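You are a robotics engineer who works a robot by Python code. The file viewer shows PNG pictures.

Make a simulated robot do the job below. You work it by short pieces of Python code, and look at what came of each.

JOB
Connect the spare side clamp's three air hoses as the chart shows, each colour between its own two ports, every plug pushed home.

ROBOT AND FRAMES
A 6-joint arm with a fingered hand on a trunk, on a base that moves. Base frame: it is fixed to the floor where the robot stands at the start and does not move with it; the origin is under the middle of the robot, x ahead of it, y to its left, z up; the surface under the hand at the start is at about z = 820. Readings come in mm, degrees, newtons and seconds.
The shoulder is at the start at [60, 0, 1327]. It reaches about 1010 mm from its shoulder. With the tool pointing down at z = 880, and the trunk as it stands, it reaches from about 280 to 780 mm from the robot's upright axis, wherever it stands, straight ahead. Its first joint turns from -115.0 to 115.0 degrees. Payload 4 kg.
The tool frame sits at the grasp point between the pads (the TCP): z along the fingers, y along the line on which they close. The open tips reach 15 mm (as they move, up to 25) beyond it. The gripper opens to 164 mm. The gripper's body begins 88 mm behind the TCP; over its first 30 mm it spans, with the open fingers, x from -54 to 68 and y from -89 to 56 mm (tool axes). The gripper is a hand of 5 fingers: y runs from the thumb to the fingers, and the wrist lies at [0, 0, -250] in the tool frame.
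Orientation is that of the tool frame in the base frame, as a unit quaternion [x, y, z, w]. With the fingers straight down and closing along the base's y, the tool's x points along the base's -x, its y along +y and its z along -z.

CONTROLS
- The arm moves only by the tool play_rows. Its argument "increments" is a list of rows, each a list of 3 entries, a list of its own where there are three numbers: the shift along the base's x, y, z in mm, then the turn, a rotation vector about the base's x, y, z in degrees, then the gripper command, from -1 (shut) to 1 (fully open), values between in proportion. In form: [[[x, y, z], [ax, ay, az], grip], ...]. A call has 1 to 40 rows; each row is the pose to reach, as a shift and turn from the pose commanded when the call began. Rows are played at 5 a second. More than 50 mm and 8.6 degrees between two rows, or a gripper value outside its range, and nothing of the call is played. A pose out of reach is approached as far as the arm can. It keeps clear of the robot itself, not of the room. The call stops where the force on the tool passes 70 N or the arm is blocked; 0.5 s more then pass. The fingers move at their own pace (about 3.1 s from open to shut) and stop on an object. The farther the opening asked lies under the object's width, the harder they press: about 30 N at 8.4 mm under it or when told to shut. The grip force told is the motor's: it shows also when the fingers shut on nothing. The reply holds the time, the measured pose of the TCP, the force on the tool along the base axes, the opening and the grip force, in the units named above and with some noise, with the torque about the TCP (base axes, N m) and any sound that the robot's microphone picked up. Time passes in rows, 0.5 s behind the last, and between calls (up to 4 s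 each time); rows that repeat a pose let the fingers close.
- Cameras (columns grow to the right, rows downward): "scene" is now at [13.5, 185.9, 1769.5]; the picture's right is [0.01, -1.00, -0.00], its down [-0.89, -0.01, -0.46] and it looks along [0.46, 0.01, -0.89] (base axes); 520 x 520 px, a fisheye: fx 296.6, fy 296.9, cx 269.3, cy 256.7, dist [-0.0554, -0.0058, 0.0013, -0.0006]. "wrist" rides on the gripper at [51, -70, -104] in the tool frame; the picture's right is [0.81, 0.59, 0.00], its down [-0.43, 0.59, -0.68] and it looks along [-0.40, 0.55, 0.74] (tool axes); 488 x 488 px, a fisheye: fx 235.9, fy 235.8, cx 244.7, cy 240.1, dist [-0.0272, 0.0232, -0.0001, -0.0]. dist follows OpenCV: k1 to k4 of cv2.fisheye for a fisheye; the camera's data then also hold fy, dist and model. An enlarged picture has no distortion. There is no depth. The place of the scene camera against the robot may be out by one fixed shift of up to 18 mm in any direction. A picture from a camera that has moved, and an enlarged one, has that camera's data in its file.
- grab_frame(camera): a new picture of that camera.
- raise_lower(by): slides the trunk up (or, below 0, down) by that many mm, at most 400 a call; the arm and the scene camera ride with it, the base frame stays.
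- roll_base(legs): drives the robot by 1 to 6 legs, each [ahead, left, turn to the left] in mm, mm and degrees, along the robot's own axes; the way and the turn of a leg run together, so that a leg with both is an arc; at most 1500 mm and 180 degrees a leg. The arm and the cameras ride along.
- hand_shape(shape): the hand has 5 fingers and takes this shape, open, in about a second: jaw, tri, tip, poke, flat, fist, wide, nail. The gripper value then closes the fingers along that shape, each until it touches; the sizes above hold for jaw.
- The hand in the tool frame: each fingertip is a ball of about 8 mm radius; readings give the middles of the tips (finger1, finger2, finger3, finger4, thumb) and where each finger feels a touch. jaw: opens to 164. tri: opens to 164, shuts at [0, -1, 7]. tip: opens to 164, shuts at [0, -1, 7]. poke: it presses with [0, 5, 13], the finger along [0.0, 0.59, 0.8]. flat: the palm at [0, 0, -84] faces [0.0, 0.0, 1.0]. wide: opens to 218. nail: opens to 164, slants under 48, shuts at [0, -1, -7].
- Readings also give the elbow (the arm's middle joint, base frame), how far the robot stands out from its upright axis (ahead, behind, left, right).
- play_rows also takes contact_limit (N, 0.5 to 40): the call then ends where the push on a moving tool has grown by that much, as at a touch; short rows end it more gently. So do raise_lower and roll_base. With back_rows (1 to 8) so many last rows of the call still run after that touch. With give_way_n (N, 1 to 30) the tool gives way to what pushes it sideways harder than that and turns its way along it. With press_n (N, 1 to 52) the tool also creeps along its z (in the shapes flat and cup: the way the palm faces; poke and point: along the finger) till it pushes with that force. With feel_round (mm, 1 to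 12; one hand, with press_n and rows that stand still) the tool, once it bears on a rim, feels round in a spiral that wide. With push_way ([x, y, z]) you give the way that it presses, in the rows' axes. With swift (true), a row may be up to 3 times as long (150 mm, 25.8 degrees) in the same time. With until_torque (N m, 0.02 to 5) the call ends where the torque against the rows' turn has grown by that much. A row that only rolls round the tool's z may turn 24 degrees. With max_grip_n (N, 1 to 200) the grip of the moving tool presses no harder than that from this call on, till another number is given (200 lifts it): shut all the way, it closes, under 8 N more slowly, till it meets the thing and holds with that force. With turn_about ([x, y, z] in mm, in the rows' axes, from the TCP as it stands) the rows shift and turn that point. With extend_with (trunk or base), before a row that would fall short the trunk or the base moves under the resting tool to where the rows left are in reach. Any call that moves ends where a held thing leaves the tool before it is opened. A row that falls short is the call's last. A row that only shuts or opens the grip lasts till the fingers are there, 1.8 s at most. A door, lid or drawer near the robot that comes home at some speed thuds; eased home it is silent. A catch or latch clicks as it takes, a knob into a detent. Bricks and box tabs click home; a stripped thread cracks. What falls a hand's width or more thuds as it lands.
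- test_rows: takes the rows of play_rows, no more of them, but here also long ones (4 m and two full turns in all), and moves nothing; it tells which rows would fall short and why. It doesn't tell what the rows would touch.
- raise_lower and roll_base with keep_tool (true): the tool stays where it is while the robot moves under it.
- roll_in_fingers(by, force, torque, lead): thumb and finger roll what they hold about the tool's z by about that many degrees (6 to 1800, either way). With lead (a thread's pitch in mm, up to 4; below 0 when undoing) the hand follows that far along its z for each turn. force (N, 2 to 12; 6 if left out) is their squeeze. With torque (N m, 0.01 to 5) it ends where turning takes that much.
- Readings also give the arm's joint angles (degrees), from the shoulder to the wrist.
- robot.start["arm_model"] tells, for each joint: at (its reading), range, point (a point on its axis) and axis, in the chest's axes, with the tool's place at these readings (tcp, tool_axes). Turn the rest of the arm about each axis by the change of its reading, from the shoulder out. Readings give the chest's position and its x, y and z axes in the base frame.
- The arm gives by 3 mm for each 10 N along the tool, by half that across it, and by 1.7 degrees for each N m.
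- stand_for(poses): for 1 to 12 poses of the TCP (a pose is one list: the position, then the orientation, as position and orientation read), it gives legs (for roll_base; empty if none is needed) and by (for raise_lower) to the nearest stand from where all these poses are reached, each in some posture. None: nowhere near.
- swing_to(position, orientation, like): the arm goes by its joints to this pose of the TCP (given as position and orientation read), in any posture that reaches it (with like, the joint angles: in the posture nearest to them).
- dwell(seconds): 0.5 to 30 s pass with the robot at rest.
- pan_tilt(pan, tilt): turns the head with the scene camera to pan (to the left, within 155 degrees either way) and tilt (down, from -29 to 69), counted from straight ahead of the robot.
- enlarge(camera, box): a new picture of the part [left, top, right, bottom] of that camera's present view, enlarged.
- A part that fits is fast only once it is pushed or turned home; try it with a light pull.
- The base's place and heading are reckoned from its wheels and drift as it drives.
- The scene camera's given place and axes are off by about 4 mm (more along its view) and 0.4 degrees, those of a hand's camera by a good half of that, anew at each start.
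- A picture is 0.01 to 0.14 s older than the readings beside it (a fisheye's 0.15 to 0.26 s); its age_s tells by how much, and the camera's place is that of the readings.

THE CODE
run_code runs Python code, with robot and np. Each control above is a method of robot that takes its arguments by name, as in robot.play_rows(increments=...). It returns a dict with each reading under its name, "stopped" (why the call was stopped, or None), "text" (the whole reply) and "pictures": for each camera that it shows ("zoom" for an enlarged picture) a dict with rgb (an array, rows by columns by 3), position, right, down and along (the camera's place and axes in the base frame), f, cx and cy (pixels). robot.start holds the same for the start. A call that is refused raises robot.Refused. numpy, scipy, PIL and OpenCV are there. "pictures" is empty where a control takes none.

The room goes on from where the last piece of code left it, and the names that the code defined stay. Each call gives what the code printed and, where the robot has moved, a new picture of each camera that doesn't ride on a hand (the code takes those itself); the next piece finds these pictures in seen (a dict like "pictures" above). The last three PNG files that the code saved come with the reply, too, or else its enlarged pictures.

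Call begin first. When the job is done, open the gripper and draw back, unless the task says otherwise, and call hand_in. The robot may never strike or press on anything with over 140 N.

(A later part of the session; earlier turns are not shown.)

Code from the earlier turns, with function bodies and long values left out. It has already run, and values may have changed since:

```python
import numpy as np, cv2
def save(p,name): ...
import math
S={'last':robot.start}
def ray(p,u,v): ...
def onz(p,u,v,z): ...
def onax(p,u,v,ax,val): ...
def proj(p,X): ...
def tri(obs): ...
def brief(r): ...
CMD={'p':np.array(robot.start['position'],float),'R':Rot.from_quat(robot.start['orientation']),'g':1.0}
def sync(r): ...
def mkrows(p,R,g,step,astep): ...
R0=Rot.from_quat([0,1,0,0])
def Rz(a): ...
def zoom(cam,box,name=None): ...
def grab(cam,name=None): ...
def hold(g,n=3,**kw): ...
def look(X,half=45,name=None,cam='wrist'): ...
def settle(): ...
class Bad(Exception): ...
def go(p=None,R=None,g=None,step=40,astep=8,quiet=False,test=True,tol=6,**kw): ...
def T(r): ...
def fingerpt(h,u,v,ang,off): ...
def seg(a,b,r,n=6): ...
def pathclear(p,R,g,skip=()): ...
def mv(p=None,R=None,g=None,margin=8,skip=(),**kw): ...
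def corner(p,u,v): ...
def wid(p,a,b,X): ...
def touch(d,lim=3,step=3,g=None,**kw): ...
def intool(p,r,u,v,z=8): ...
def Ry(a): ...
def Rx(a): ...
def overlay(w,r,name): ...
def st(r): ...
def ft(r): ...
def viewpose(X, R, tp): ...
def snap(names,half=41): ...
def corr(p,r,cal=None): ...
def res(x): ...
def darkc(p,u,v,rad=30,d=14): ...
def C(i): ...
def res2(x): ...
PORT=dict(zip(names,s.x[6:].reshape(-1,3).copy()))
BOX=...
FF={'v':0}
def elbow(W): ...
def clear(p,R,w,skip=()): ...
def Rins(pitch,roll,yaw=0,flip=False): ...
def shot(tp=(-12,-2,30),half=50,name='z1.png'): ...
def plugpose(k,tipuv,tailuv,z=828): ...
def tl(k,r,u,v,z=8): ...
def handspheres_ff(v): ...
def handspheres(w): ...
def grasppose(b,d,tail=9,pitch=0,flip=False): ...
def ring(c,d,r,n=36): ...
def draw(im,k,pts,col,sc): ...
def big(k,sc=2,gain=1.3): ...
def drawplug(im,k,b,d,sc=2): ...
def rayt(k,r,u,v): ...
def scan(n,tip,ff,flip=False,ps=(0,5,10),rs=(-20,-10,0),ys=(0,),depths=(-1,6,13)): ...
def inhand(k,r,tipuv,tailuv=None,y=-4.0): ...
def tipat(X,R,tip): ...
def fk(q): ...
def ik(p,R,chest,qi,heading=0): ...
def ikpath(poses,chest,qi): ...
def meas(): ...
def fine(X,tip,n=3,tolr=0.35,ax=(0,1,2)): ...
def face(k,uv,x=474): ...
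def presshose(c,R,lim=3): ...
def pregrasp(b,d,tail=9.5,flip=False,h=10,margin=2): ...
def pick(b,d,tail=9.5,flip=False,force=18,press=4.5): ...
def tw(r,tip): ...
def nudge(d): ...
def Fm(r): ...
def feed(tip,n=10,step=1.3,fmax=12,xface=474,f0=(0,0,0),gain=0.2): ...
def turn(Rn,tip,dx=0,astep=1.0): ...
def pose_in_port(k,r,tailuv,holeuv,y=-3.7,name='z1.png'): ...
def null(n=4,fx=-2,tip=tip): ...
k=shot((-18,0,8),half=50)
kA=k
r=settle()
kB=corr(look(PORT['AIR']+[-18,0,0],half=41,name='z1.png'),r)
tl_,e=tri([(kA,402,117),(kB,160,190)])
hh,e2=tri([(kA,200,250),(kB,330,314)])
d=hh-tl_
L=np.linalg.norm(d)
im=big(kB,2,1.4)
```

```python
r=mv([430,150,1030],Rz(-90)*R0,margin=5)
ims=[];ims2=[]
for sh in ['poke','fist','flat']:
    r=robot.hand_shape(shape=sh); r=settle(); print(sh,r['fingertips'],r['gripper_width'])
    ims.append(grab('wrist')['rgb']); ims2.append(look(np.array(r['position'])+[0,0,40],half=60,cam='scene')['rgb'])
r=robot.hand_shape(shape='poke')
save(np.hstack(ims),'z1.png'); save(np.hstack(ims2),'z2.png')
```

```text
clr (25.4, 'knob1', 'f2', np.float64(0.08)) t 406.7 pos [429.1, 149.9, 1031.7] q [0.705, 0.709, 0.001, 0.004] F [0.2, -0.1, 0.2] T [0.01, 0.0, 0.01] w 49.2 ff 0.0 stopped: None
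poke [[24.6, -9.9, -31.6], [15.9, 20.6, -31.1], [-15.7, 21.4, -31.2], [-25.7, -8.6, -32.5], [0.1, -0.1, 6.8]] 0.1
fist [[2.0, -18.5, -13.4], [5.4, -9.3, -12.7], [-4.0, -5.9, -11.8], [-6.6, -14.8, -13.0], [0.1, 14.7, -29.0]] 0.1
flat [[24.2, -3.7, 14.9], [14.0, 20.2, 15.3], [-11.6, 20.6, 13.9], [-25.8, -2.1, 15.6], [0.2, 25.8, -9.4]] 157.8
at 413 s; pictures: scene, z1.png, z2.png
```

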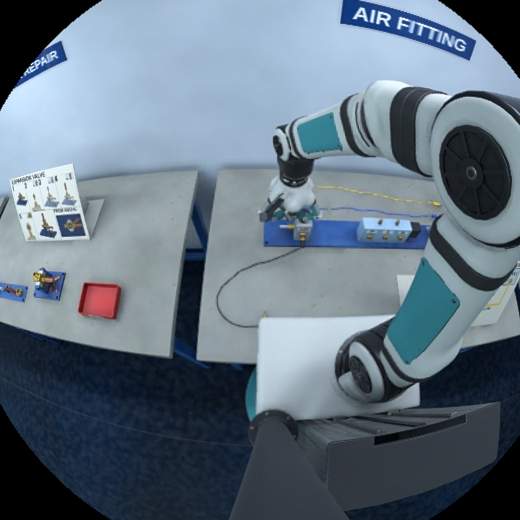

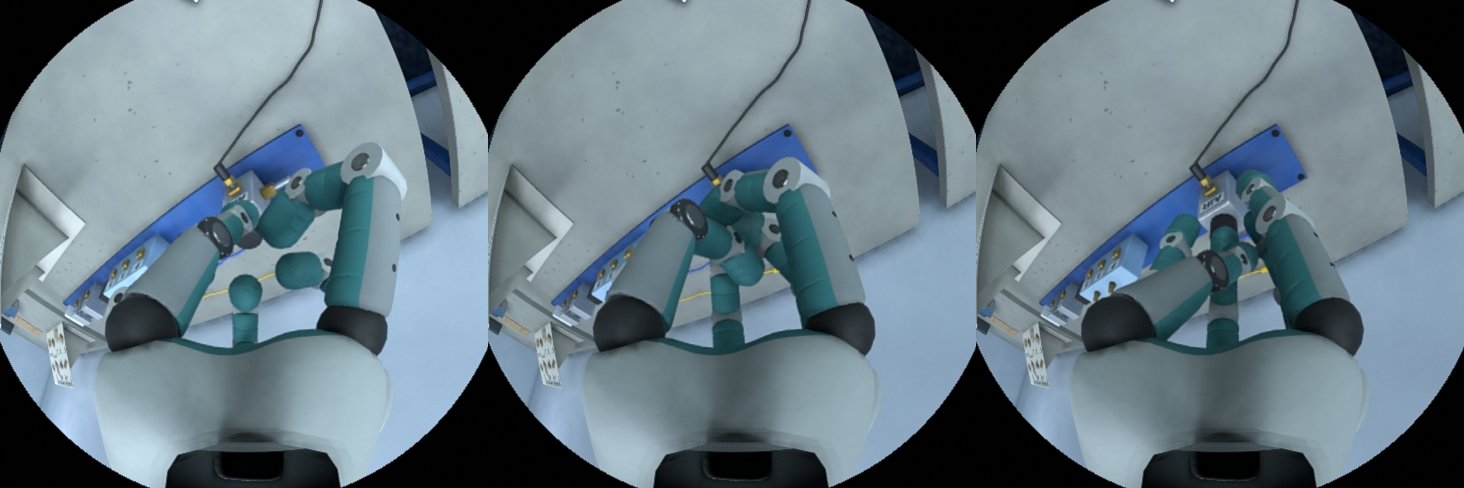

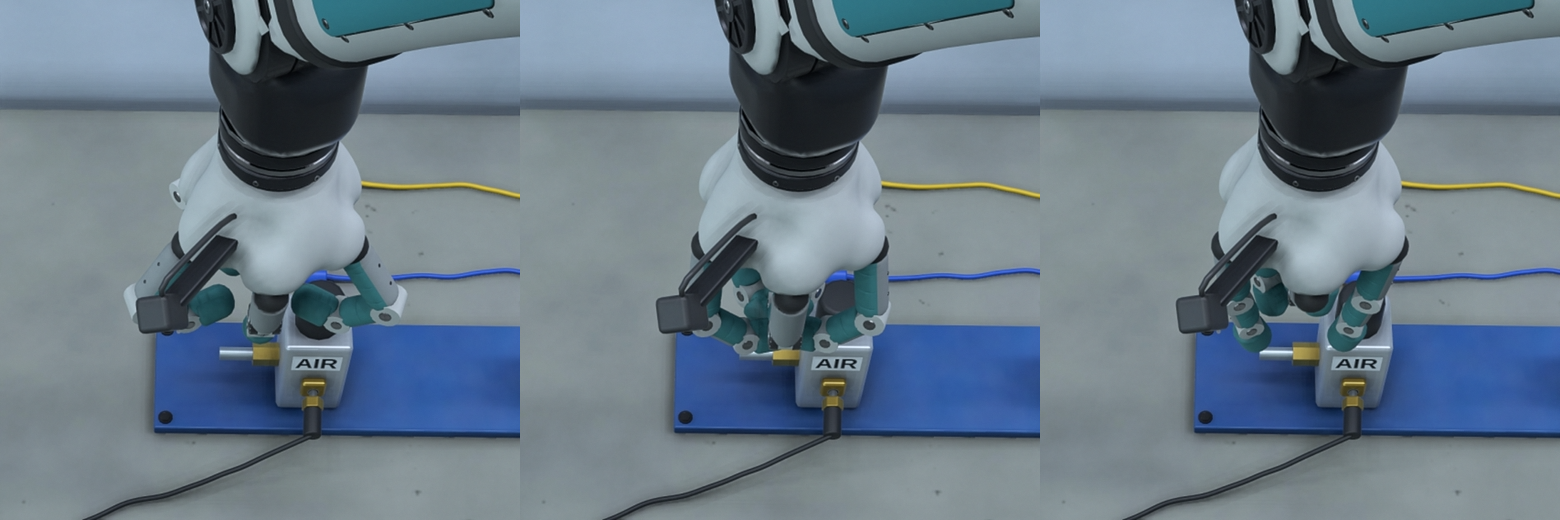

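```python
tri_spheres=handspheres
def poke_spheres(w):
    sp=[];names=[]
    for nm,ang in [('f1',-18),('f2',54),('f3',126),('f4',198)]:
        u=np.array([math.cos(math.radians(ang)),math.sin(math.radians(ang)),0]); f=lambda q:u*q[0]+np.array([0,0,q[1]])
        s=seg(f((48,-85)),f((76,-37)),9,8)+seg(f((76,-37)),f((48,-24)),8.5,6)+seg(f((48,-24)),f((26.5,-31.5)),8.3,5); sp+=s; names+=[nm]*len(s)
    s=seg([0,-48,-85],[0,-33,-31],9,8)+seg([0,-33,-31],[0,0,7],8.3,10); sp+=s; names+=['th']*len(s)
    s=seg([0,0,-135],[0,0,-140],58,2)+seg([0,0,-170],[0,0,-200],42,3)+seg([0,0,-240],[0,0,-255],50,2); sp+=s; names+=['palm']*len(s)
    s=seg([55,-76,-114],[30,-40,-135],20,4); sp+=s; names+=['cam']*len(s)
    return np.array(sp),names
handspheres=poke_spheres
r=settle(); print(r['fingertips'],r['gripper_width'],r['shape'])
TH=np.array([0,-2.3,7.])
def Rpoke(pitch,yaw=0,roll=0): return Rz(yaw)*Rx(-roll)*Ry(-pitch)*Rz(-90)*R0
for n in PORT:
    print(n,[(pt,clear(PORT[n]+[-37.5,0,0]-Rpoke(pt).apply(TH),Rpoke(pt),0)[0],clear(PORT[n]+[-50,0,0]-Rpoke(pt).apply(TH),Rpoke(pt),0)[0]) for pt in (5,10,15)])
Rp=Rpoke(15)
print(ikpath([(np.array([x,98,z])-Rp.apply(TH),Rp) for x,z in ((420,930),(418,867),(438,870))],S['last']['chest position'],S['last']['joint angles']))
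```

```text
[[24.7, -8.1, -31.1], [16.6, 21.7, -32.8], [-14.7, 22.1, -32.2], [-24.4, -8.9, -31.1], [-0.2, 0.0, 7.0]] 0.2 poke
AIR [(5, (0.4, 'reg', 'f2'), (8.1, 'reg', 'f2')), (10, (2.8, 'reg', 'f2'), (11.2, 'reg', 'f2')), (15, (6.0, 'reg', 'f2'), (15.5, 'reg', 'f2'))]
P [(5, (-7.9, 'valve', 'f3'), (-2.2, 'valve', 'f3')), (10, (-3.6, 'valve', 'f3'), (4.1, 'valve', 'f3')), (15, (1.7, 'valve', 'f3'), (10.4, 'valve', 'f3'))]
A [(5, (-8.3, 'valve', 'f2'), (-2.5, 'valve', 'f2')), (10, (-3.9, 'valve', 'f3'), (3.8, 'valve', 'f2')), (15, (1.4, 'valve', 'f2'), (3.4, 'chart', 'arm'))]
B [(5, (-8.6, 'valve', 'f2'), (-2.6, 'valve', 'f2')), (10, (-4.2, 'valve', 'f2'), (3.7, 'valve', 'f2')), (15, (1.2, 'valve', 'f2'), (-9.7, 'chart', 'palm'))]
PUSH [(5, (-3.1, 'rodF', 'f3'), (3.9, 'rodF', 'f3')), (10, (2.2, 'rodF', 'f3'), (10.2, 'rodF', 'f3')), (15, (0.3, 'chart', 'arm'), (-10.8, 'chart', 'palm'))]
PULL [(5, (-3.5, 'rodF', 'f2'), (3.6, 'rodF', 'f2')), (10, (1.9, 'rodF', 'f2'), (9.9, 'rodF', 'f2')), (15, (0.9, 'chart', 'arm'), (-10.1, 'chart', 'palm'))]
[(array([-18.,  11.,   0., 144., -24.,  11.,  41.]), 3, np.float64(0.0)), (array([-18.,  23.,   0., 143., -99.,   5., 116.]), 4, np.float64(0.0)), (array([-17.,  24.,   0., 140., -72.,   5.,  88.]), 7, np.float64(0.0))]
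at 414 s; pictures: scene
```

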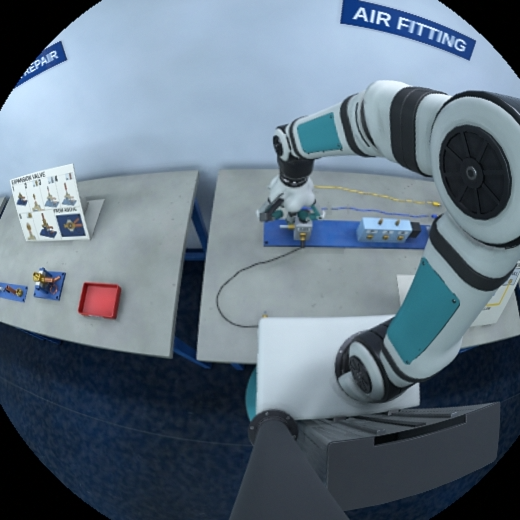

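```python
r=mv([450,110,1030]); r=robot.raise_lower(by=-70); sync(r)
Rp=Rpoke(11)
print(ikpath([(np.array([x,98,z])-Rp.apply(TH),Rp) for x,z in ((425,930),(420,867),(438,870))],S['last']['chest position'],S['last']['joint angles']))
r=mv(np.array([424,97,930])-Rp.apply(TH),Rp,step=15,astep=3)
r=mv(np.array([420,95,890])-Rp.apply(TH),Rp,step=10,margin=5)
r=mv(np.array([420,93,867])-Rp.apply(TH),Rp,step=6,margin=5)
k=shot((0,15,8),half=50); st(S['last']); print(tw(S['last'],TH))
```

```text
clr (82.1, 'knob0', 'th', np.float64(1.0)) t 414.6 pos [447.8, 110.7, 1030.6] q [0.705, 0.709, 0.001, 0.002] F [-0.1, -0.3, 0.1] T [0.02, 0.02, -0.02] w 0.2 ff 0.0 stopped: None
[(array([-17.,   2.,   0., 140.,  -7.,  28.,  22.]), 7, np.float64(0.0)), (array([-17.,  11.,   0., 141., -11.,  17.,  27.]), 6, np.float64(0.0)), (array([-16.,  13.,   0., 138., -10.,  19.,  25.]), 9, np.float64(0.0))]
clr (34.2, 'knob0', 'f3', np.float64(0.5)) t 417.6 pos [425.9, 97.2, 936.5] q [0.703, 0.705, 0.066, 0.065] F [0.3, -1.3, 0.6] T [0.04, -0.01, -0.01] w 0.2 ff 0.1 stopped: None
clr (23.9, 'reg', 'f2', np.float64(1.0)) t 419.0 pos [421.7, 94.5, 894.6] q [0.703, 0.705, 0.066, 0.065] F [0.1, -0.4, 0.0] T [0.02, 0.03, -0.01] w 0.2 ff 0.0 stopped: None
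clr (10.6, 'reg', 'f2', np.float64(1.0)) t 420.2 pos [420.5, 93.0, 871.9] q [0.703, 0.705, 0.066, 0.065] F [0.4, -0.1, 0.7] T [0.01, -0.02, 0.01] w 0.2 ff 0.2 stopped: None
time: 420.7 | position: [420.5, 93.1, 872.1] | orientation: [0.703, 0.705, 0.066, 0.065] | force: [-0.6, -0.6, 0.5] | mean force: [0.19, 0.12, -0.02] | torque: [0.03, -0.01, 0.01] | gripper_width: 0.2 | finger_force: 0.1 | shape: poke | fingertips: [[24.7, -8.1, -31.1], [16.6, 21.7, -32.8], [-14.7, 22.1, -32.2], [-24.4, -8.9, -31.1], [-0.2, 0.0, 7.0]] | 
[419.53  93.11 864.8 ]
at 421 s; pictures: scene, z1.png
```

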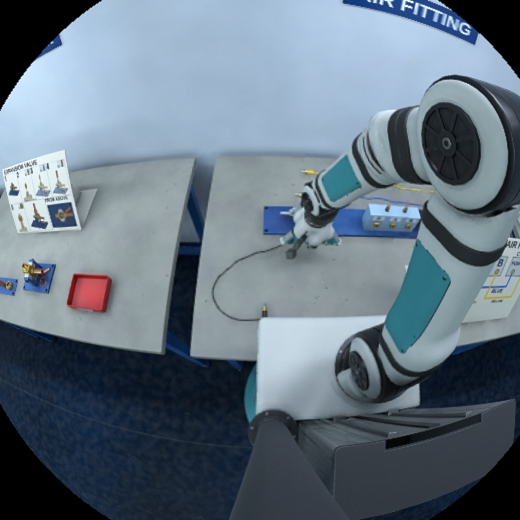

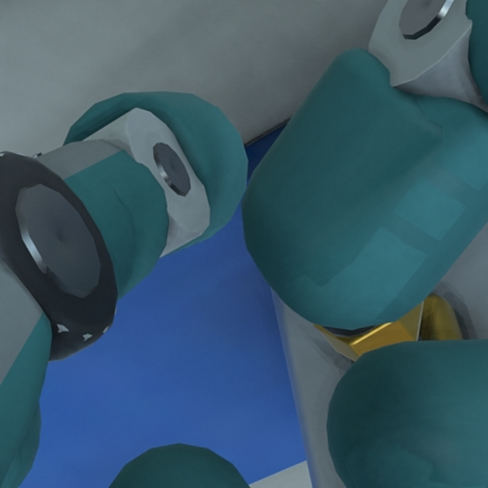

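```python
fine([423,98.3,867.3],TH,n=2)
r=touch([12,0,0],lim=3,step=0.7); r=settle(); st(r); print(tw(r,TH))
```

```text
tip at [-2.07  0.91 -0.6 ] F [-0.4, -0.8, 0.5]
t 426.5 pos [430.5, 99.1, 874.5] q [0.703, 0.705, 0.066, 0.064] F [-2.7, -1.1, -0.2] T [0.0, 0.05, 0.01] w 0.2 ff 0.0 stopped: stopped in row 12: the force on the tool changed by as much as was asked; the commanded pose now lies on the row's line, as far along as the tool got
time: 427.0 | position: [430.1, 99.0, 874.5] | orientation: [0.703, 0.705, 0.066, 0.064] | force: [-2.8, -1.0, 0.9] | mean force: [-3.05, 0.34, 0.28] | torque: [0.0, 0.07, -0.04] | gripper_width: 0.2 | finger_force: 0.1 | shape: poke | fingertips: [[24.7, -8.1, -31.1], [16.6, 21.7, -32.8], [-14.7, 22.1, -32.2], [-24.4, -8.9, -31.1], [-0.7, -1.3, 6.9]] | touch: [-, -, -, -, [0.6, 5.6, 6.5]] | 
[429.12  99.02 867.2 ]
at 427 s; pictures: scene
```

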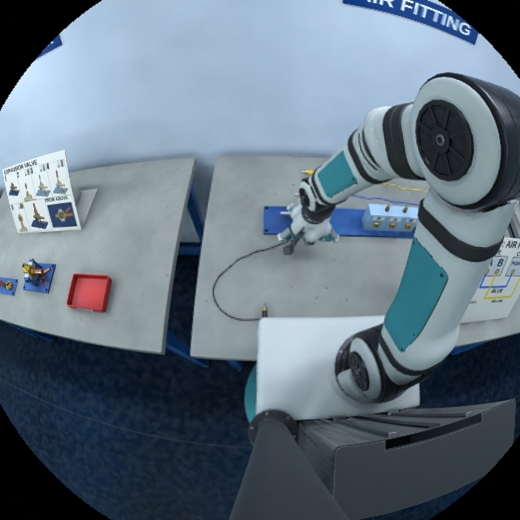

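```python
def heard(r): return [l for l in r['text'].split('\n') if l.startswith('heard')]
def pokelog(r):
    t,R=T(r); tc=r.get('touch') or [None]*5
    print('thumb',t+R.apply(r['fingertips'][4]),'touch',None if tc[4] is None else t+R.apply(tc[4]),'F',Fm(r),'others',[j+1 for j in range(4) if tc[j] is not None],heard(r))
for i in range(14):
    r=nudge([1.4,-0.2 if i<4 else 0,0.6 if i<4 else 0]); pokelog(r)
    if heard(r) or Fm(r)[0]<-22: break
```

```text
thumb [430.19  98.02 867.48] touch [437.4   98.94 868.62] F [-3.41  0.17  0.2 ] others [] []
thumb [430.5   99.02 867.76] touch [437.45  99.66 867.52] F [-4.73  0.3  -0.01] others [] []
thumb [432.16  97.93 871.36] touch [437.43  97.23 870.89] F [-6.9  -0.04 -0.13] others [] []
thumb [433.04  96.89 871.84] touch [438.92  96.41 872.52] F [-7.79 -0.27  0.1 ] others [] []
thumb [434.82  96.79 869.61] touch [438.95  97.4  869.26] F [-9.65 -0.39  0.24] others [] []
thumb [434.51  97.2  868.21] touch [438.33  98.01 867.89] F [-12.08   0.22   1.08] others [] []
thumb [434.93  96.09 867.9 ] touch [441.52  96.6  868.58] F [-14.13   0.97   0.39] others [] []
thumb [435.61  95.98 868.73] touch [441.87  96.18 867.83] F [-16.15   0.7    0.72] others [] []
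thumb [438.48  96.28 869.08] touch [443.56  95.97 869.08] F [-14.24   0.57  -0.74] others [] ['heard: snap']
at 435 s; pictures: scene
```

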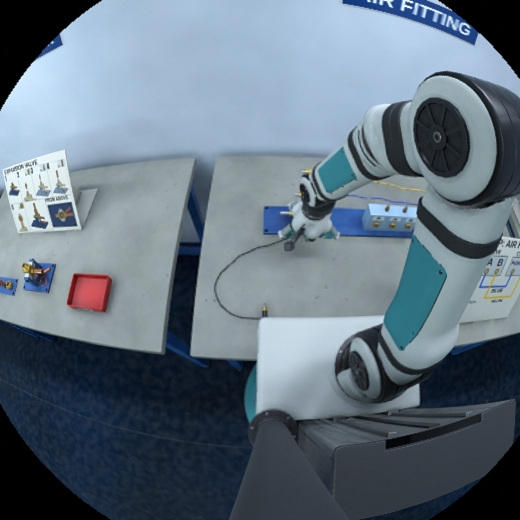

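```python
for i in range(3):
    r=nudge([1.3,0,0]); pokelog(r)
    if Fm(r)[0]<-20: break
r=nudge([-8,0,0]); r=nudge([-10,0,0]); pokelog(r)
r=mv(CMD['p']+[-3,-3,90],step=15,margin=3)
r=mv([445,120,990],Rz(-110)*R0,astep=4)
r=robot.hand_shape(shape='tri'); handspheres=tri_spheres; CMD['g']=1.0; r=hold(-0.4,10)
r=mv([435,125,938],margin=5)
r=settle(); kB=corr(look(PORT['AIR']+[-12,0,0],half=41,name='z1.png'),r)
```

```text
thumb [440.37  98.28 869.4 ] touch [445.    98.18 869.12] F [-16.31   0.98   1.98] others [] []
thumb [438.72  97.48 869.83] touch [444.8   97.18 869.4 ] F [-17.61   0.99   2.32] others [2] []
thumb [439.12  97.18 870.13] touch [444.06  96.29 869.8 ] F [-18.02   2.98   2.56] others [2] []
thumb [436.95  97.6  877.83] touch None F [-1.   -0.26  0.08] others [] []
clr (11.4, 'reg', 'f2', np.float64(0.09)) t 441.5 pos [425.9, 97.4, 969.1] q [0.704, 0.704, 0.068, 0.068] F [-0.2, 0.2, 0.2] T [-0.03, -0.01, -0.02] w 0.2 ff 0.0 stopped: None
clr (52.8, 'knob0', 'th', np.float64(0.71)) t 443.2 pos [443.3, 120.5, 988.2] q [0.82, 0.572, -0.001, 0.002] F [0.5, -0.7, -0.1] T [0.0, 0.03, 0.0] w 0.2 ff 0.2 stopped: None
clr (19.0, 'reg', 'f2', np.float64(1.0)) t 449.1 pos [433.4, 126.7, 936.4] q [0.819, 0.574, -0.001, 0.002] F [0.1, 0.4, 0.4] T [0.04, -0.01, -0.02] w 49.9 ff 0.0 stopped: None
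at 450 s; pictures: scene, z1.png
```

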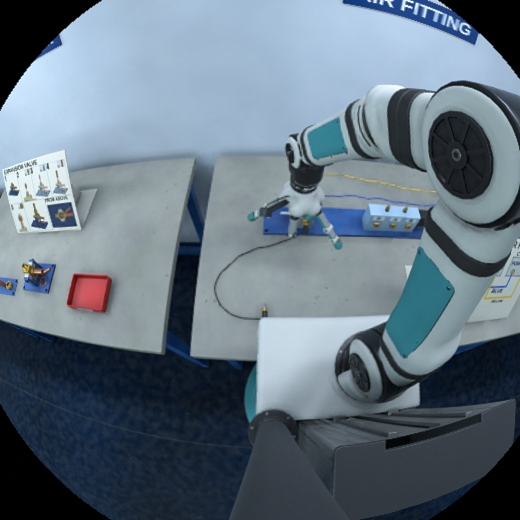

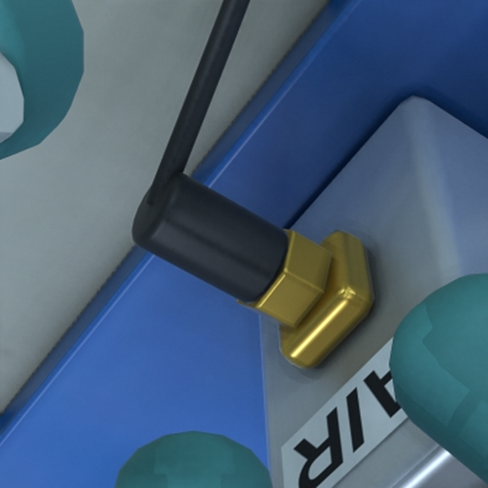

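```python
BOX['plugAIR']=[444,474,91,107,861,878]
r=mv([450,110,990],margin=5); r=robot.raise_lower(by=70); sync(r)
r=mv([450,-20,1000],Rz(-30)*R0)
Ri=Rins(3,15,0); tip=np.array([-33.5,-3.7,7.0])
print(ikpath([(tipat(PORT['P']+[d,0,h],Ri,tip),Ri) for d,h in ((8,80),(8,22),(-3,0),(8,0))],S['last']['chest position'],S['last']['joint angles']))
r=mv(tipat(PORT['P']+[9,0,85],Ri,tip),Ri,astep=4)
r=hold(-1,10,max_grip_n=16); FF['v']=16; st(r)
for d,h in ((9,40),(9,25),(4,18),(0,12),(-3,6),(-3,0),(0,0),(7,0)): print(d,h,clear(tipat(PORT['P']+[d,0,h],Ri,tip),Ri,7)[:3])
```

```text
clr (20.0, 'knob1', 'f2', np.float64(0.43)) t 450.4 pos [447.3, 111.0, 989.5] q [0.82, 0.572, 0.0, 0.002] F [0.3, 0.1, -0.3] T [0.02, 0.04, 0.0] w 49.9 ff 0.1 stopped: None
clr (74.7, 'm1', 'f4', np.float64(1.0)) t 454.5 pos [450.0, -22.2, 1001.3] q [0.258, 0.966, 0.001, -0.003] F [0.0, -0.1, -1.1] T [0.03, 0.02, -0.04] w 49.9 ff 0.0 stopped: None
[(array([  7.,  16.,   0., 133., -30.,  30., -72.]), 14, np.float64(0.0)), (array([  7.,  25.,   0., 132., -39.,  23., -61.]), 15, np.float64(0.0)), (array([  7.,  27.,   0., 133., -46.,  20., -54.]), 14, np.float64(0.0)), (array([  7.,  28.,   0., 132., -45.,  21., -56.]), 15, np.float64(0.0))]
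clr (28.7, 'valve', 'f3', np.float64(1.0)) t 457.1 pos [449.9, -114.1, 959.0] q [-0.007, 0.991, -0.129, 0.022] F [0.2, 0.1, 0.3] T [0.0, 0.01, 0.02] w 49.9 ff 0.0 stopped: None
time: 461.3 | position: [450.0, -114.0, 959.1] | orientation: [-0.007, 0.991, -0.128, 0.023] | force: [0.8, -0.1, 0.6] | mean force: [0.01, 0.03, -0.08] | torque: [0.0, -0.02, 0.01] | gripper_width: 0.0 | finger_force: 15.5 | shape: tri | fingertips: [[91.5, -30.1, 4.6], [5.2, 4.8, 10.4], [-6.6, 6.1, 6.8], [-92.1, -29.9, 3.6], [-0.2, -3.4, 6.5]] | 
9 40 [(7.2, 'valve', 'f4'), (16.3, 'm1', 'f4'), (22.1, 'portP', 'f3')]
9 25 [(3.4, 'valve', 'f4'), (11.7, 'portP', 'f3'), (12.0, 'm1', 'f4')]
4 18 [(-2.4, 'valve', 'f4'), (6.5, 'm1', 'f4'), (14.1, 'portP', 'f3')]
0 12 [(-7.1, 'valve', 'f4'), (3.6, 'm1', 'f4'), (17.0, 'portP', 'f3')]
-3 6 [(-10.7, 'valve', 'f4'), (1.6, 'm1', 'f4'), (19.4, 'portP', 'f3')]
-3 0 [(-13.0, 'valve', 'f4'), (1.6, 'm1', 'f4'), (19.4, 'portP', 'f3')]
0 0 [(-10.0, 'valve', 'f4'), (3.6, 'm1', 'f4'), (16.7, 'portP', 'f3')]
7 0 [(-5.3, 'valve', 'f4'), (7.6, 'm1', 'f4'), (10.4, 'portP', 'f3')]
at 461 s; pictures: scene
```

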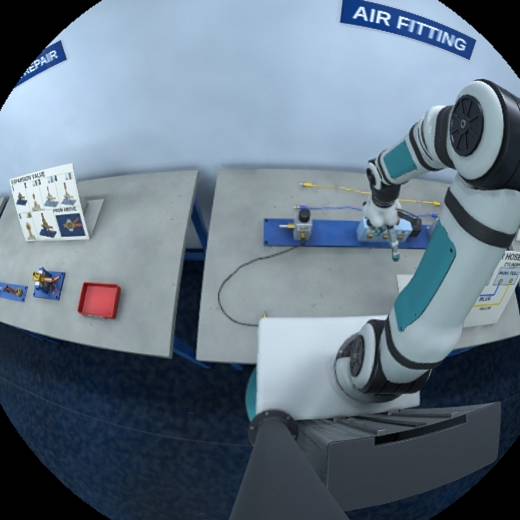

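```python
Ri=Rins(3,20,0)
r=mv(tipat(PORT['P']+[9,0,60],Ri,tip),Ri,step=10,margin=4)
r=mv(tipat(PORT['P']+[9,0,28],Ri,tip),Ri,step=6,margin=2)
def stepto(X,tip,R=None,step=3):
    R=CMD['R'] if R is None else R; p=tipat(X,R,tip); rows=mkrows(p,R,CMD['g'],step,2); rows+=[rows[-1]]*2
    r=robot.play_rows(increments=rows); S['last']=r
    if r['stopped']: print(r['text']); sync(r); raise Bad('stop')
    CMD['p']=p; CMD['R']=R; return r
def log4(r,X0,tip): print(tw(r,tip)-X0,'F',Fm(r),'T',r['torque'],'f4',r['fingertips'][3],(r.get('touch') or [None]*5)[3],'w',r['gripper_width'],r['finger_force'])
for d,h in ((6,24),(3,20),(1,16),(-1,12),(-2,8),(-2,4),(-2,0),(1,0),(4,0),(7,0)):
    r=stepto(PORT['P']+[d,0,h],tip); log4(r,PORT['P'],tip)
    if np.linalg.norm(Fm(r))>12: break
w=grab('wrist','w.png')
```

```text
clr (19.7, 'm1', 'f4', np.float64(1.0)) t 462.3 pos [449.0, -112.1, 935.2] q [-0.007, 0.984, -0.174, 0.025] F [-0.5, 0.0, -0.7] T [-0.02, 0.02, -0.06] w 0.0 ff 16.4 stopped: None
clr (4.1, 'valve', 'f4', np.float64(1.0)) t 463.8 pos [448.0, -112.2, 904.6] q [-0.007, 0.985, -0.172, 0.024] F [0.4, 0.3, 0.1] T [0.02, 0.0, -0.01] w 0.0 ff 15.9 stopped: None
[ 6.36 -1.74 25.55] F [-0.19  0.02  0.03] T [-0.01, 0.0, -0.03] f4 [-89.0, -29.2, 5.2] None w 0.0 16.2
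[ 2.46  0.56 20.85] F [ 1.59 -0.49  0.56] T [-0.02, 0.0, 0.01] f4 [-91.1, -29.4, 3.6] [-81.8, -27.7, -2.4] w 0.0 16.3
[ 1.4  -0.48 19.36] F [ 2.18 -0.25  1.43] T [-0.03, -0.11, 0.05] f4 [-90.9, -30.4, 2.7] [-83.4, -28.2, -6.1] w 0.0 15.9
[ 1.6   0.67 15.43] F [ 2.86 -0.04  2.71] T [-0.07, -0.17, 0.07] f4 [-94.0, -30.0, 2.4] [-84.8, -27.3, -10.2] w 0.0 15.7
[-2.4  -1.23 11.8 ] F [3.19 0.25 3.64] T [-0.05, -0.19, 0.1] f4 [-96.6, -31.4, 0.5] [-85.7, -29.2, -15.1] w 0.0 16.0
[-1.38  0.53  9.24] F [2.84 0.39 5.85] T [-0.13, -0.42, 0.06] f4 [-98.1, -32.6, 0.6] [-86.8, -29.2, -16.5] w 0.0 16.2
[ 0.23 -0.1   3.11] F [ 3.98 -0.28  6.06] T [-0.09, -0.33, 0.06] f4 [-101.2, -32.8, -2.0] [-86.5, -28.9, -21.1] w 0.0 15.6
[ 1.6  -0.83  3.81] F [2.57 0.27 3.43] T [-0.08, -0.22, 0.05] f4 [-99.0, -31.6, -1.0] [-83.6, -28.0, -21.9] w 0.0 16.2
[ 3.49 -2.11  2.46] F [2.4  0.18 2.92] T [-0.04, -0.18, 0.06] f4 [-99.1, -32.0, 0.1] [-82.2, -27.2, -24.3] w 0.0 16.3
[ 8.29 -1.85  1.27] F [ 1.84 -0.08  2.52] T [-0.04, -0.13, 0.02] f4 [-93.3, -30.8, 1.3] [-77.5, -25.3, -23.8] w 0.0 16.0
at 473 s; pictures: scene, w.png
```

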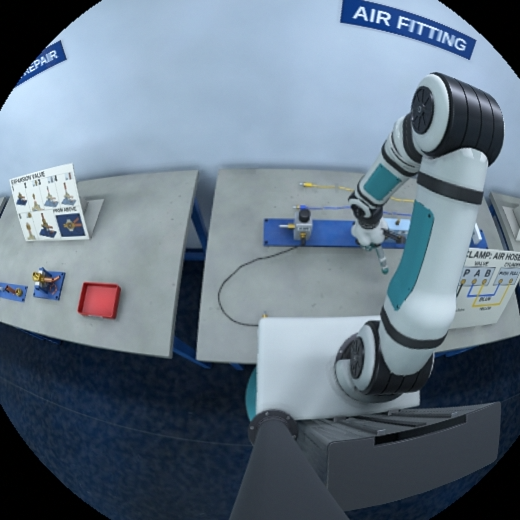

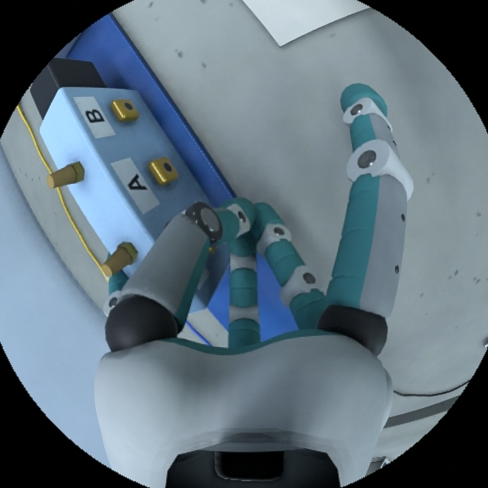

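```python
r=stepto(PORT['P']+[9,0,20],tip,step=5); r=stepto(PORT['P']+[10,0,45],tip,step=8); 
r=mv(tipat(PORT['P']+[9,0,100],Ri,tip),g=-0.45,margin=4); FF['v']=0
r=mv([420,20,1000],Rz(-20)*R0)
r=robot.raise_lower(by=100); sync(r)
r=mv([330,250,1000],Rz(-85)*R0)
r=mv([225,262,885],Rz(-85)*R0)
r=settle(); w=grab('wrist','w.png'); k=corr(w,r); kz=shot((-25,0,57),half=80)
```

```text
clr (5.5, 'valve', 'f3', np.float64(0.17)) t 476.7 pos [447.2, -112.6, 977.6] q [-0.008, 0.984, -0.174, 0.026] F [-0.7, 0.1, 0.3] T [0.03, 0.02, 0.02] w 40.4 ff 0.0 stopped: None
clr (43.9, 'valve', 'f3', np.float64(0.06)) t 478.0 pos [420.1, 20.7, 1003.6] q [0.171, 0.985, -0.002, -0.003] F [-0.2, -0.2, -0.7] T [0.0, -0.04, 0.0] w 43.9 ff 0.0 stopped: None
clr (126.8, 'knob0', 'f3', np.float64(0.45)) t 482.2 pos [329.8, 245.0, 999.9] q [0.678, 0.735, -0.001, 0.003] F [0.5, -0.7, 0.2] T [0.02, 0.0, -0.03] w 43.9 ff 0.0 stopped: None
clr (48.7, 'table', 'f2', np.float64(1.0)) t 484.1 pos [223.9, 261.3, 882.2] q [0.676, 0.736, -0.002, 0.003] F [0.0, 0.2, 0.6] T [0.01, -0.01, -0.01] w 43.9 ff 0.1 stopped: None
at 485 s; pictures: scene, w.png, z1.png
```

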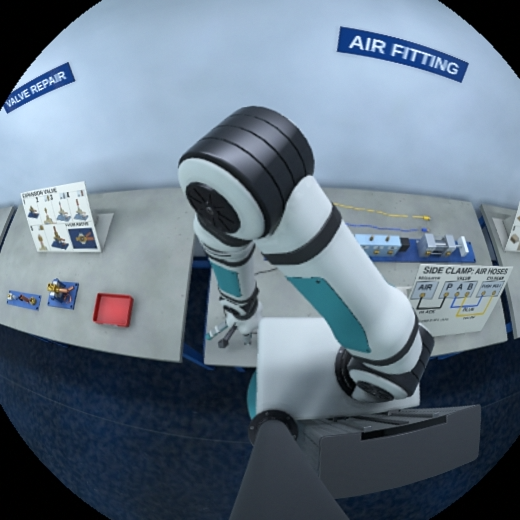

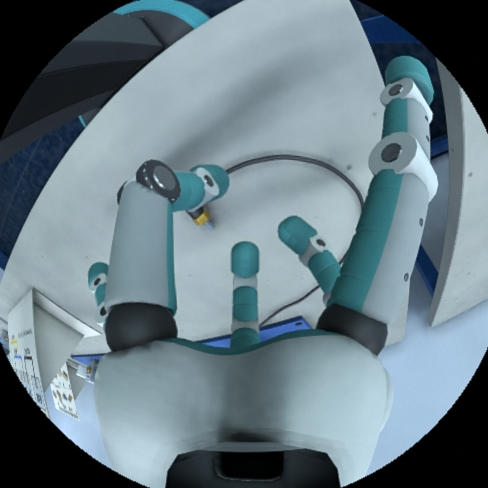

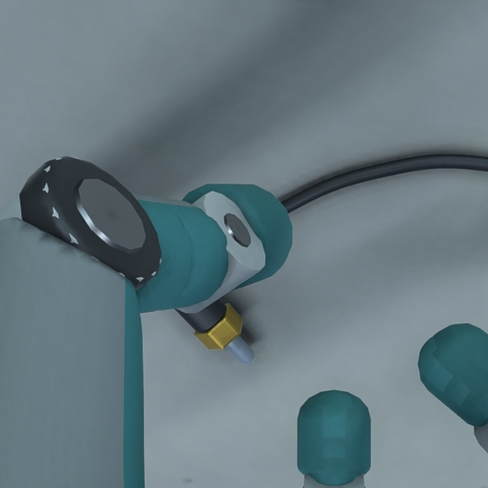

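```python
hp=[onz(kz,u,v,823) for u,v in [(290,205),(340,180),(400,165),(470,162)]]; print(hp,onz(kz,247,357,828))
c=hp[1]
presshose(c,Rz(-85)*R0)
r=go(CMD['p']+[12,62,0],step=6); st(r)
r=go(CMD['p']+[0,0,30],g=-0.45,step=8)
r=mv([228,262,875],Rz(-80)*R0,step=20)
k=shot((-10,0,47),half=70)
```

```text
[array([211.08, 253.58, 823.  ]), array([211.98, 270.28, 823.  ]), array([216.82, 287.15, 823.  ]), array([226.08, 304.53, 823.  ])] [249.41 210.35 828.  ]
clr (23.7, 'table', 'f2', np.float64(1.0)) Traceback (most recent call last):
  File "code91", line 4, in <module>
    presshose(c,Rz(-85)*R0)
    ~~~~~~~~~^^^^^^^^^^^^^^
  File "code68", line 5, in presshose
    mv([ph[0],ph[1],860],R,g=-0.92,step=20,margin=4); hold(-0.92,4)
    ~~^^^^^^^^^^^^^^^^^^^^^^^^^^^^^^^^^^^^^^^^^^^^^^
  File "code15", line 47, in mv
    return go(p,R,g,**kw)
  File "code13", line 9, in go
    if 'every row is in reach' not in t: raise Bad(t)
                                         ^^^^^^^^^^^^
Bad: would fall short: row 2 (row 2: the arm can't take that pose from this posture; short by 9.0 mm and 0.0 degrees; another posture of the arm reaches the last pose; with extend_with the robot looks for a place from which the rows are in reach)
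fingertips at the last pose, as now bent (base frame): [[165.0, 380.0, 870.0], [235.0, 290.0, 853.0], [237.0, 254.0, 853.0], [184.0, 155.0, 871.0], [182.0, 267.0, 853.0]]
at 485 s; pictures: scene
```

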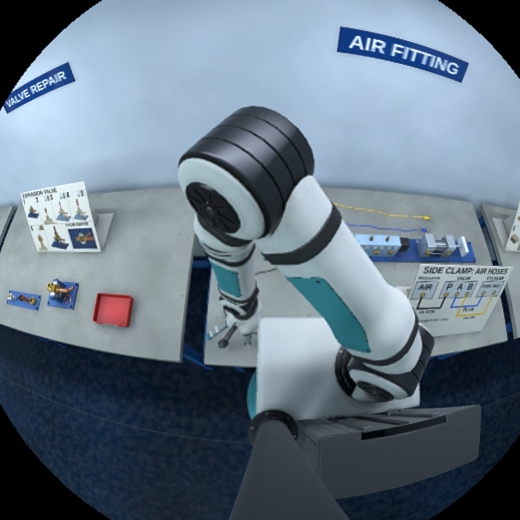

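```python
r=robot.raise_lower(by=-60,keep_tool=True); sync(r); print(r['joint angles'])
presshose(c,Rz(-85)*R0)
r=go(CMD['p']+[12,62,0],step=6); st(r)
r=go(CMD['p']+[0,0,30],g=-0.45,step=8)
r=mv([228,265,872],Rz(-80)*R0,step=20)
k=shot((-10,0,44),half=70)
```

```text
[-57.8, 27.6, 0.0, 142.3, -1.9, 10.2, 54.9]
clr (23.7, 'table', 'f2', np.float64(1.0)) t 487.6 pos [211.6, 268.5, 859.9] q [0.677, 0.736, 0.0, 0.002] F [-1.2, 0.4, 0.9] T [-0.02, -0.02, 0.01] w 11.0 ff 3.7 stopped: None
t 492.5 pos [212.0, 269.8, 837.1] q [0.677, 0.736, 0.0, 0.001] F [-0.3, -0.1, 0.8] T [-0.01, -0.02, -0.01] w 6.9 ff 0.0 stopped: stopped in row 10: the force on the tool changed by as much as was asked; the commanded pose now lies on the row's line, as far along as the tool got
time: 492.9 | position: [211.7, 270.0, 836.8] | orientation: [0.677, 0.736, 0.001, 0.001] | force: [0.7, 0.1, 2.4] | torque: [0.01, -0.04, -0.04] | gripper_width: 6.9 | finger_force: 0.1 | shape: tri | fingertips: [[111.4, -36.9, -11.1], [6.4, 9.1, 6.6], [-7.7, 8.8, 6.7], [-113.8, -37.0, -11.6], [0.0, -11.0, 5.4]] | 
t 495.4 pos [223.3, 334.1, 836.9] q [0.677, 0.736, 0.0, 0.001] F [-0.9, -0.6, 0.6] T [-0.02, -0.02, -0.04] w 6.6 ff 0.0 stopped: None
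time: 495.4 | position: [223.3, 334.1, 836.9] | orientation: [0.677, 0.736, 0.0, 0.001] | force: [-0.9, -0.6, 0.6] | torque: [-0.02, -0.02, -0.04] | gripper_width: 6.6 | finger_force: 0.0 | shape: tri | fingertips: [[111.4, -36.9, -11.1], [6.4, 9.1, 6.6], [-7.7, 8.8, 6.7], [-113.8, -37.0, -11.6], [0.0, -11.0, 5.4]] | 
t 496.5 pos [223.5, 331.3, 864.9] q [0.677, 0.736, 0.0, 0.001] F [-0.3, -0.1, 0.3] T [0.02, 0.03, -0.01] w 46.0 ff 0.1 stopped: None
clr (30.7, 'table', 'th', np.float64(0.12)) t 497.8 pos [228.3, 265.4, 871.3] q [0.64, 0.768, 0.0, -0.001] F [-0.2, -1.4, -0.1] T [0.05, 0.03, 0.01] w 46.3 ff 0.1 stopped: None
at 498 s; pictures: scene, z1.png
```

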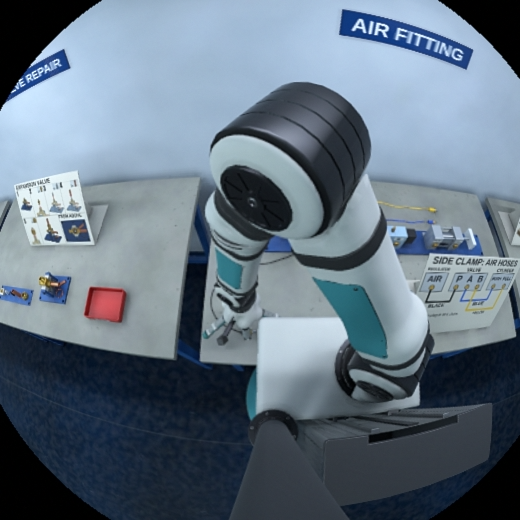

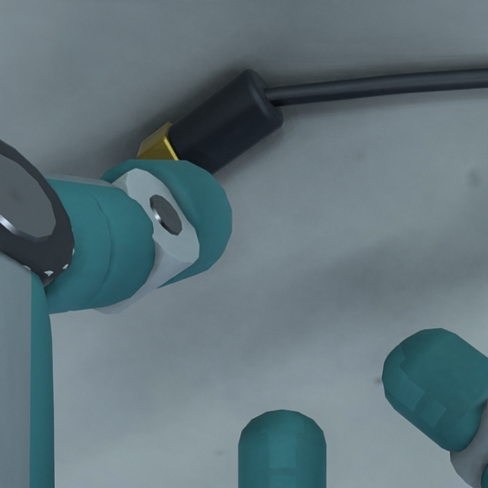

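```python
b,d=plugpose(k,(125,188),(268,97))
k=pregrasp(b,d)
```

```text
tip [198.32 238.81 828.  ] tail [194.   276.86 828.  ] len 38.3 dir -83.5
clr (35.7, 'table', 'f2', np.float64(0.33)) t 499.0 pos [199.3, 268.5, 871.8] q [0.663, 0.748, 0.003, -0.002] F [-0.4, 0.0, -0.6] T [-0.01, 0.01, -0.01] w 46.3 ff 0.0 stopped: None
clr (207.2, 'plate', 'f3', np.float64(1.0)) t 500.0 pos [198.9, 267.0, 845.0] q [0.664, 0.748, 0.0, -0.001] F [0.5, 0.5, -0.1] T [0.0, -0.02, -0.01] w 46.3 ff 0.0 stopped: None
at 501 s; pictures: scene, z1.png
```

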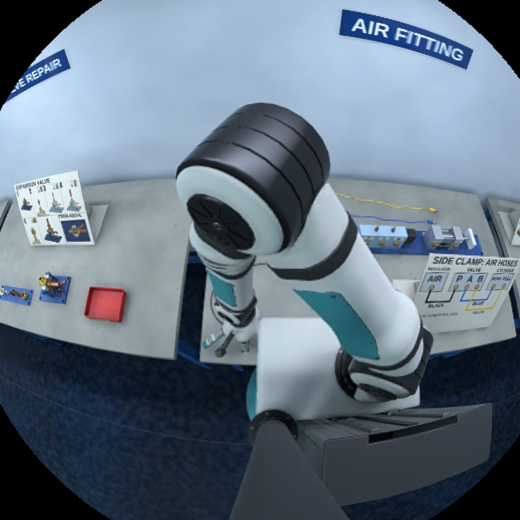

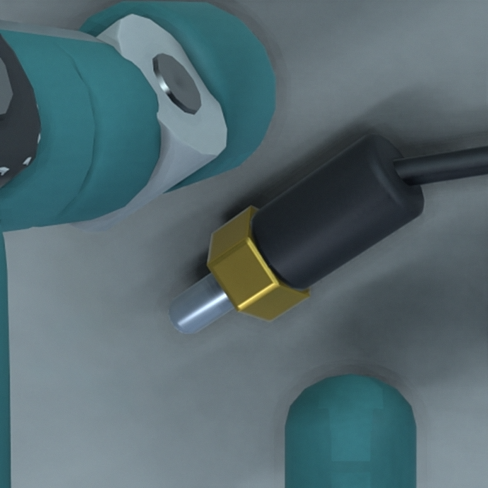

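```python
b,d=plugpose(k,(181,321),(399,171))
k=pick(b,d,press=6)
```

```text
tip [202.79 237.02 828.  ] tail [194.85 278.61 828.  ] len 42.3 dir -79.2
t 504.3 pos [200.0, 270.2, 836.1] q [0.636, 0.771, 0.0, 0.0] F [0.4, -0.9, 0.5] T [-0.03, 0.04, 0.04] w 28.4 ff 0.2 stopped: stopped in row 8: the force on the tool changed by as much as was asked; the commanded pose now lies on the row's line, as far along as the tool got
time: 507.7 | position: [198.7, 270.6, 836.5] | orientation: [0.637, 0.771, -0.001, -0.002] | force: [-1.3, 0.4, 7.6] | mean force: [-0.7, 0.09, 9.21] | torque: [0.04, 0.06, -0.01] | gripper_width: 12.2 | finger_force: 7.9 | shape: tri | fingertips: [[90.6, -29.2, 5.0], [6.8, 11.1, 6.3], [-7.3, 9.2, 5.9], [-93.7, -30.1, 3.1], [-0.1, -14.3, 5.9]] | touch: [-, [6.3, 6.8, 10.2], [-5.9, 5.3, 7.6], -, [-0.3, -11.3, 10.0]] | 
time: 510.2 | position: [199.4, 270.7, 848.3] | orientation: [0.637, 0.77, -0.001, -0.001] | force: [0.5, 0.4, 0.1] | mean force: [-0.63, 0.0, -0.48] | torque: [-0.03, -0.02, 0.01] | gripper_width: 12.2 | finger_force: 18.0 | shape: tri | fingertips: [[89.7, -28.8, 4.9], [7.0, 9.9, 6.3], [-7.3, 9.2, 5.9], [-91.0, -28.6, 4.6], [1.0, -13.7, 6.5]] | touch: [-, [4.9, 6.3, 7.0], [-4.4, 5.0, 6.0], -, [-0.5, -7.7, 7.2]] |
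at 510 s; pictures: scene, z1.png
```

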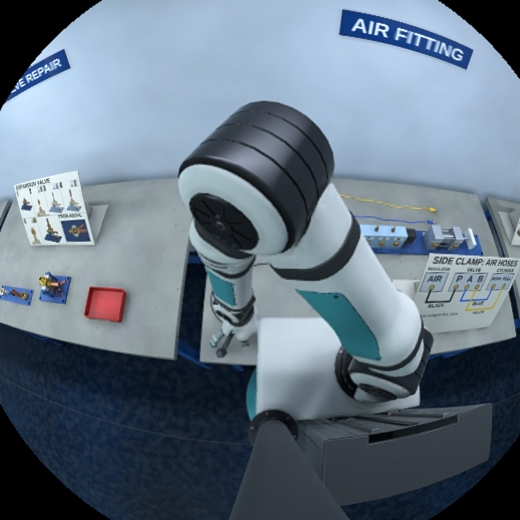

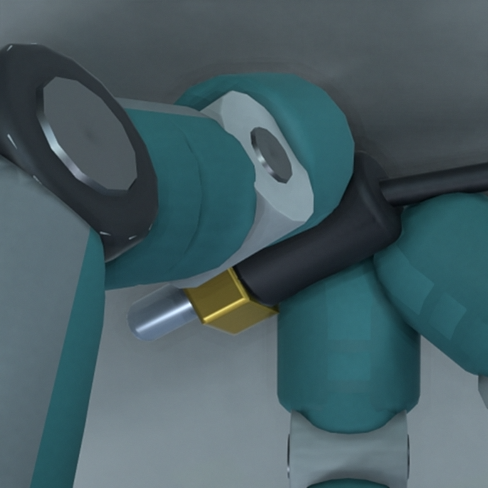

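```python
tip=inhand(k,S['last'],(139,325),(383,194),y=-4.2)
r=mv([270,255,885],Rz(-75)*R0,step=15)
r=mv([365,90,900],Rz(-55)*R0,step=18)
r=mv([400,-50,960],Rz(-15)*R0,step=18)
r=robot.raise_lower(by=1190-S['last']['chest position'][2],keep_tool=True); sync(r)
Ri=Rins(2,20,0)
r=mv(tipat(PORT['P']+[8,0,85],Ri,tip),Ri,step=12,astep=3,margin=4)
r=mv(tipat(PORT['P']+[8,0,40],Ri,tip),Ri,step=8,margin=3)
k=shot((-20,0,15),half=55); st(S['last']); print(proj(k,PORT['P']))
```

```text
tip [-32.44  -4.2    3.64] tail [ 9.41 -4.2   1.4 ] L 41.9 pitch 3.1
clr (18.2, 'table', 'f2', np.float64(0.11)) t 512.0 pos [269.5, 253.8, 883.1] q [0.606, 0.796, 0.001, -0.001] F [-0.6, 0.7, -0.6] T [-0.01, 0.02, 0.03] w 12.2 ff 18.2 stopped: None
clr (49.4, 'table', 'f2', np.float64(0.04)) t 515.0 pos [364.7, 89.0, 895.5] q [0.459, 0.888, -0.002, -0.001] F [0.2, 0.0, -0.6] T [-0.02, 0.02, -0.01] w 12.2 ff 17.6 stopped: None
clr (29.0, 'valve', 'f4', np.float64(0.79)) t 517.7 pos [398.8, -49.3, 956.6] q [0.129, 0.992, 0.001, -0.001] F [0.2, 0.1, -0.1] T [-0.02, 0.01, -0.02] w 12.2 ff 17.5 stopped: None
clr (20.5, 'm1', 'f4', np.float64(0.56)) t 521.5 pos [449.7, -112.1, 955.9] q [-0.004, 0.984, -0.176, 0.017] F [-1.2, 0.7, 0.0] T [0.0, -0.04, 0.02] w 12.1 ff 18.4 stopped: None
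clr (6.2, 'valve', 'f4', np.float64(1.0)) t 523.1 pos [449.7, -112.5, 912.5] q [-0.003, 0.984, -0.175, 0.017] F [-0.2, 0.2, 1.8] T [0.0, -0.04, -0.01] w 11.7 ff 17.9 stopped: None
time: 523.6 | position: [449.7, -112.6, 912.5] | orientation: [-0.003, 0.984, -0.175, 0.017] | force: [0.3, -0.1, 1.7] | mean force: [0.1, 0.02, 1.99] | torque: [-0.03, -0.09, -0.01] | gripper_width: 11.8 | finger_force: 17.4 | shape: tri | fingertips: [[89.7, -28.8, 4.9], [4.0, 10.2, 5.0], [-6.6, 8.8, 4.9], [-91.0, -28.6, 4.6], [1.0, -13.7, 6.5]] | touch: [-, [3.9, 5.5, 6.7], [-4.3, 5.5, 6.0], -, [-0.5, -7.8, 7.0]] | 
[306.51 202.75]
at 524 s; pictures: scene, z1.png
```

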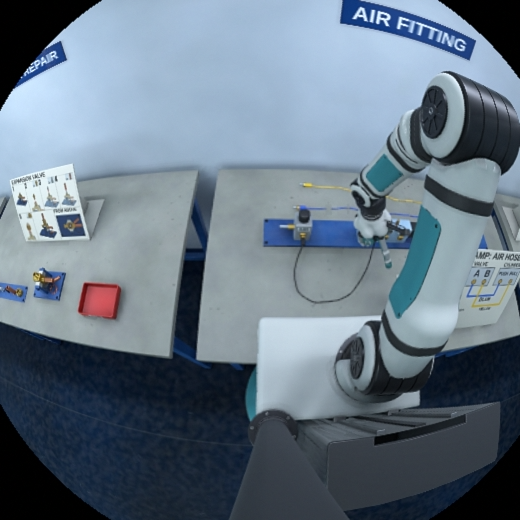

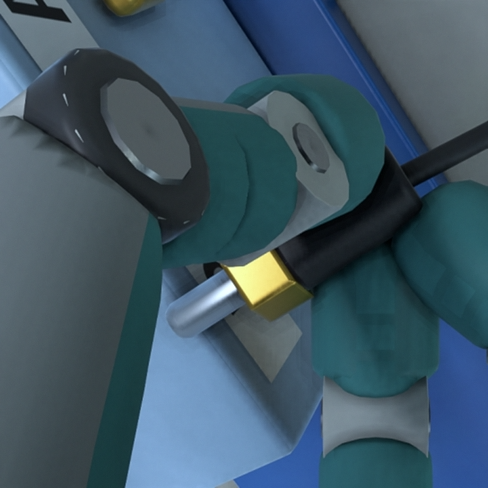

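```python
t1=inhand(k,S['last'],(179,322),(408,176),y=-4.2); print(tw(S['last'],t1))
r=nudge([-5,0,0]); print(Fm(r))
k=shot((-20,0,10),half=50); st(S['last'])
```

```text
tip [-32.93  -4.2    1.81] tail [10.75 -4.2   5.46] L 43.8 pitch -4.8
[ 482.67 -116.78  913.32]
[-0.29  0.36 -0.48]
time: 524.9 | position: [444.0, -111.4, 912.5] | orientation: [-0.003, 0.984, -0.175, 0.016] | force: [-0.1, 0.2, -0.2] | mean force: [0.3, 0.46, -0.02] | torque: [0.0, -0.02, 0.04] | gripper_width: 12.0 | finger_force: 17.9 | shape: tri | fingertips: [[89.7, -28.8, 4.9], [6.4, 9.5, 5.9], [-6.4, 9.9, 4.9], [-91.0, -28.6, 4.6], [1.0, -13.7, 6.5]] | touch: [-, [3.7, 6.2, 6.2], [-5.1, 4.8, 5.8], -, [-0.7, -7.6, 6.9]] |
at 525 s; pictures: scene, z1.png
```

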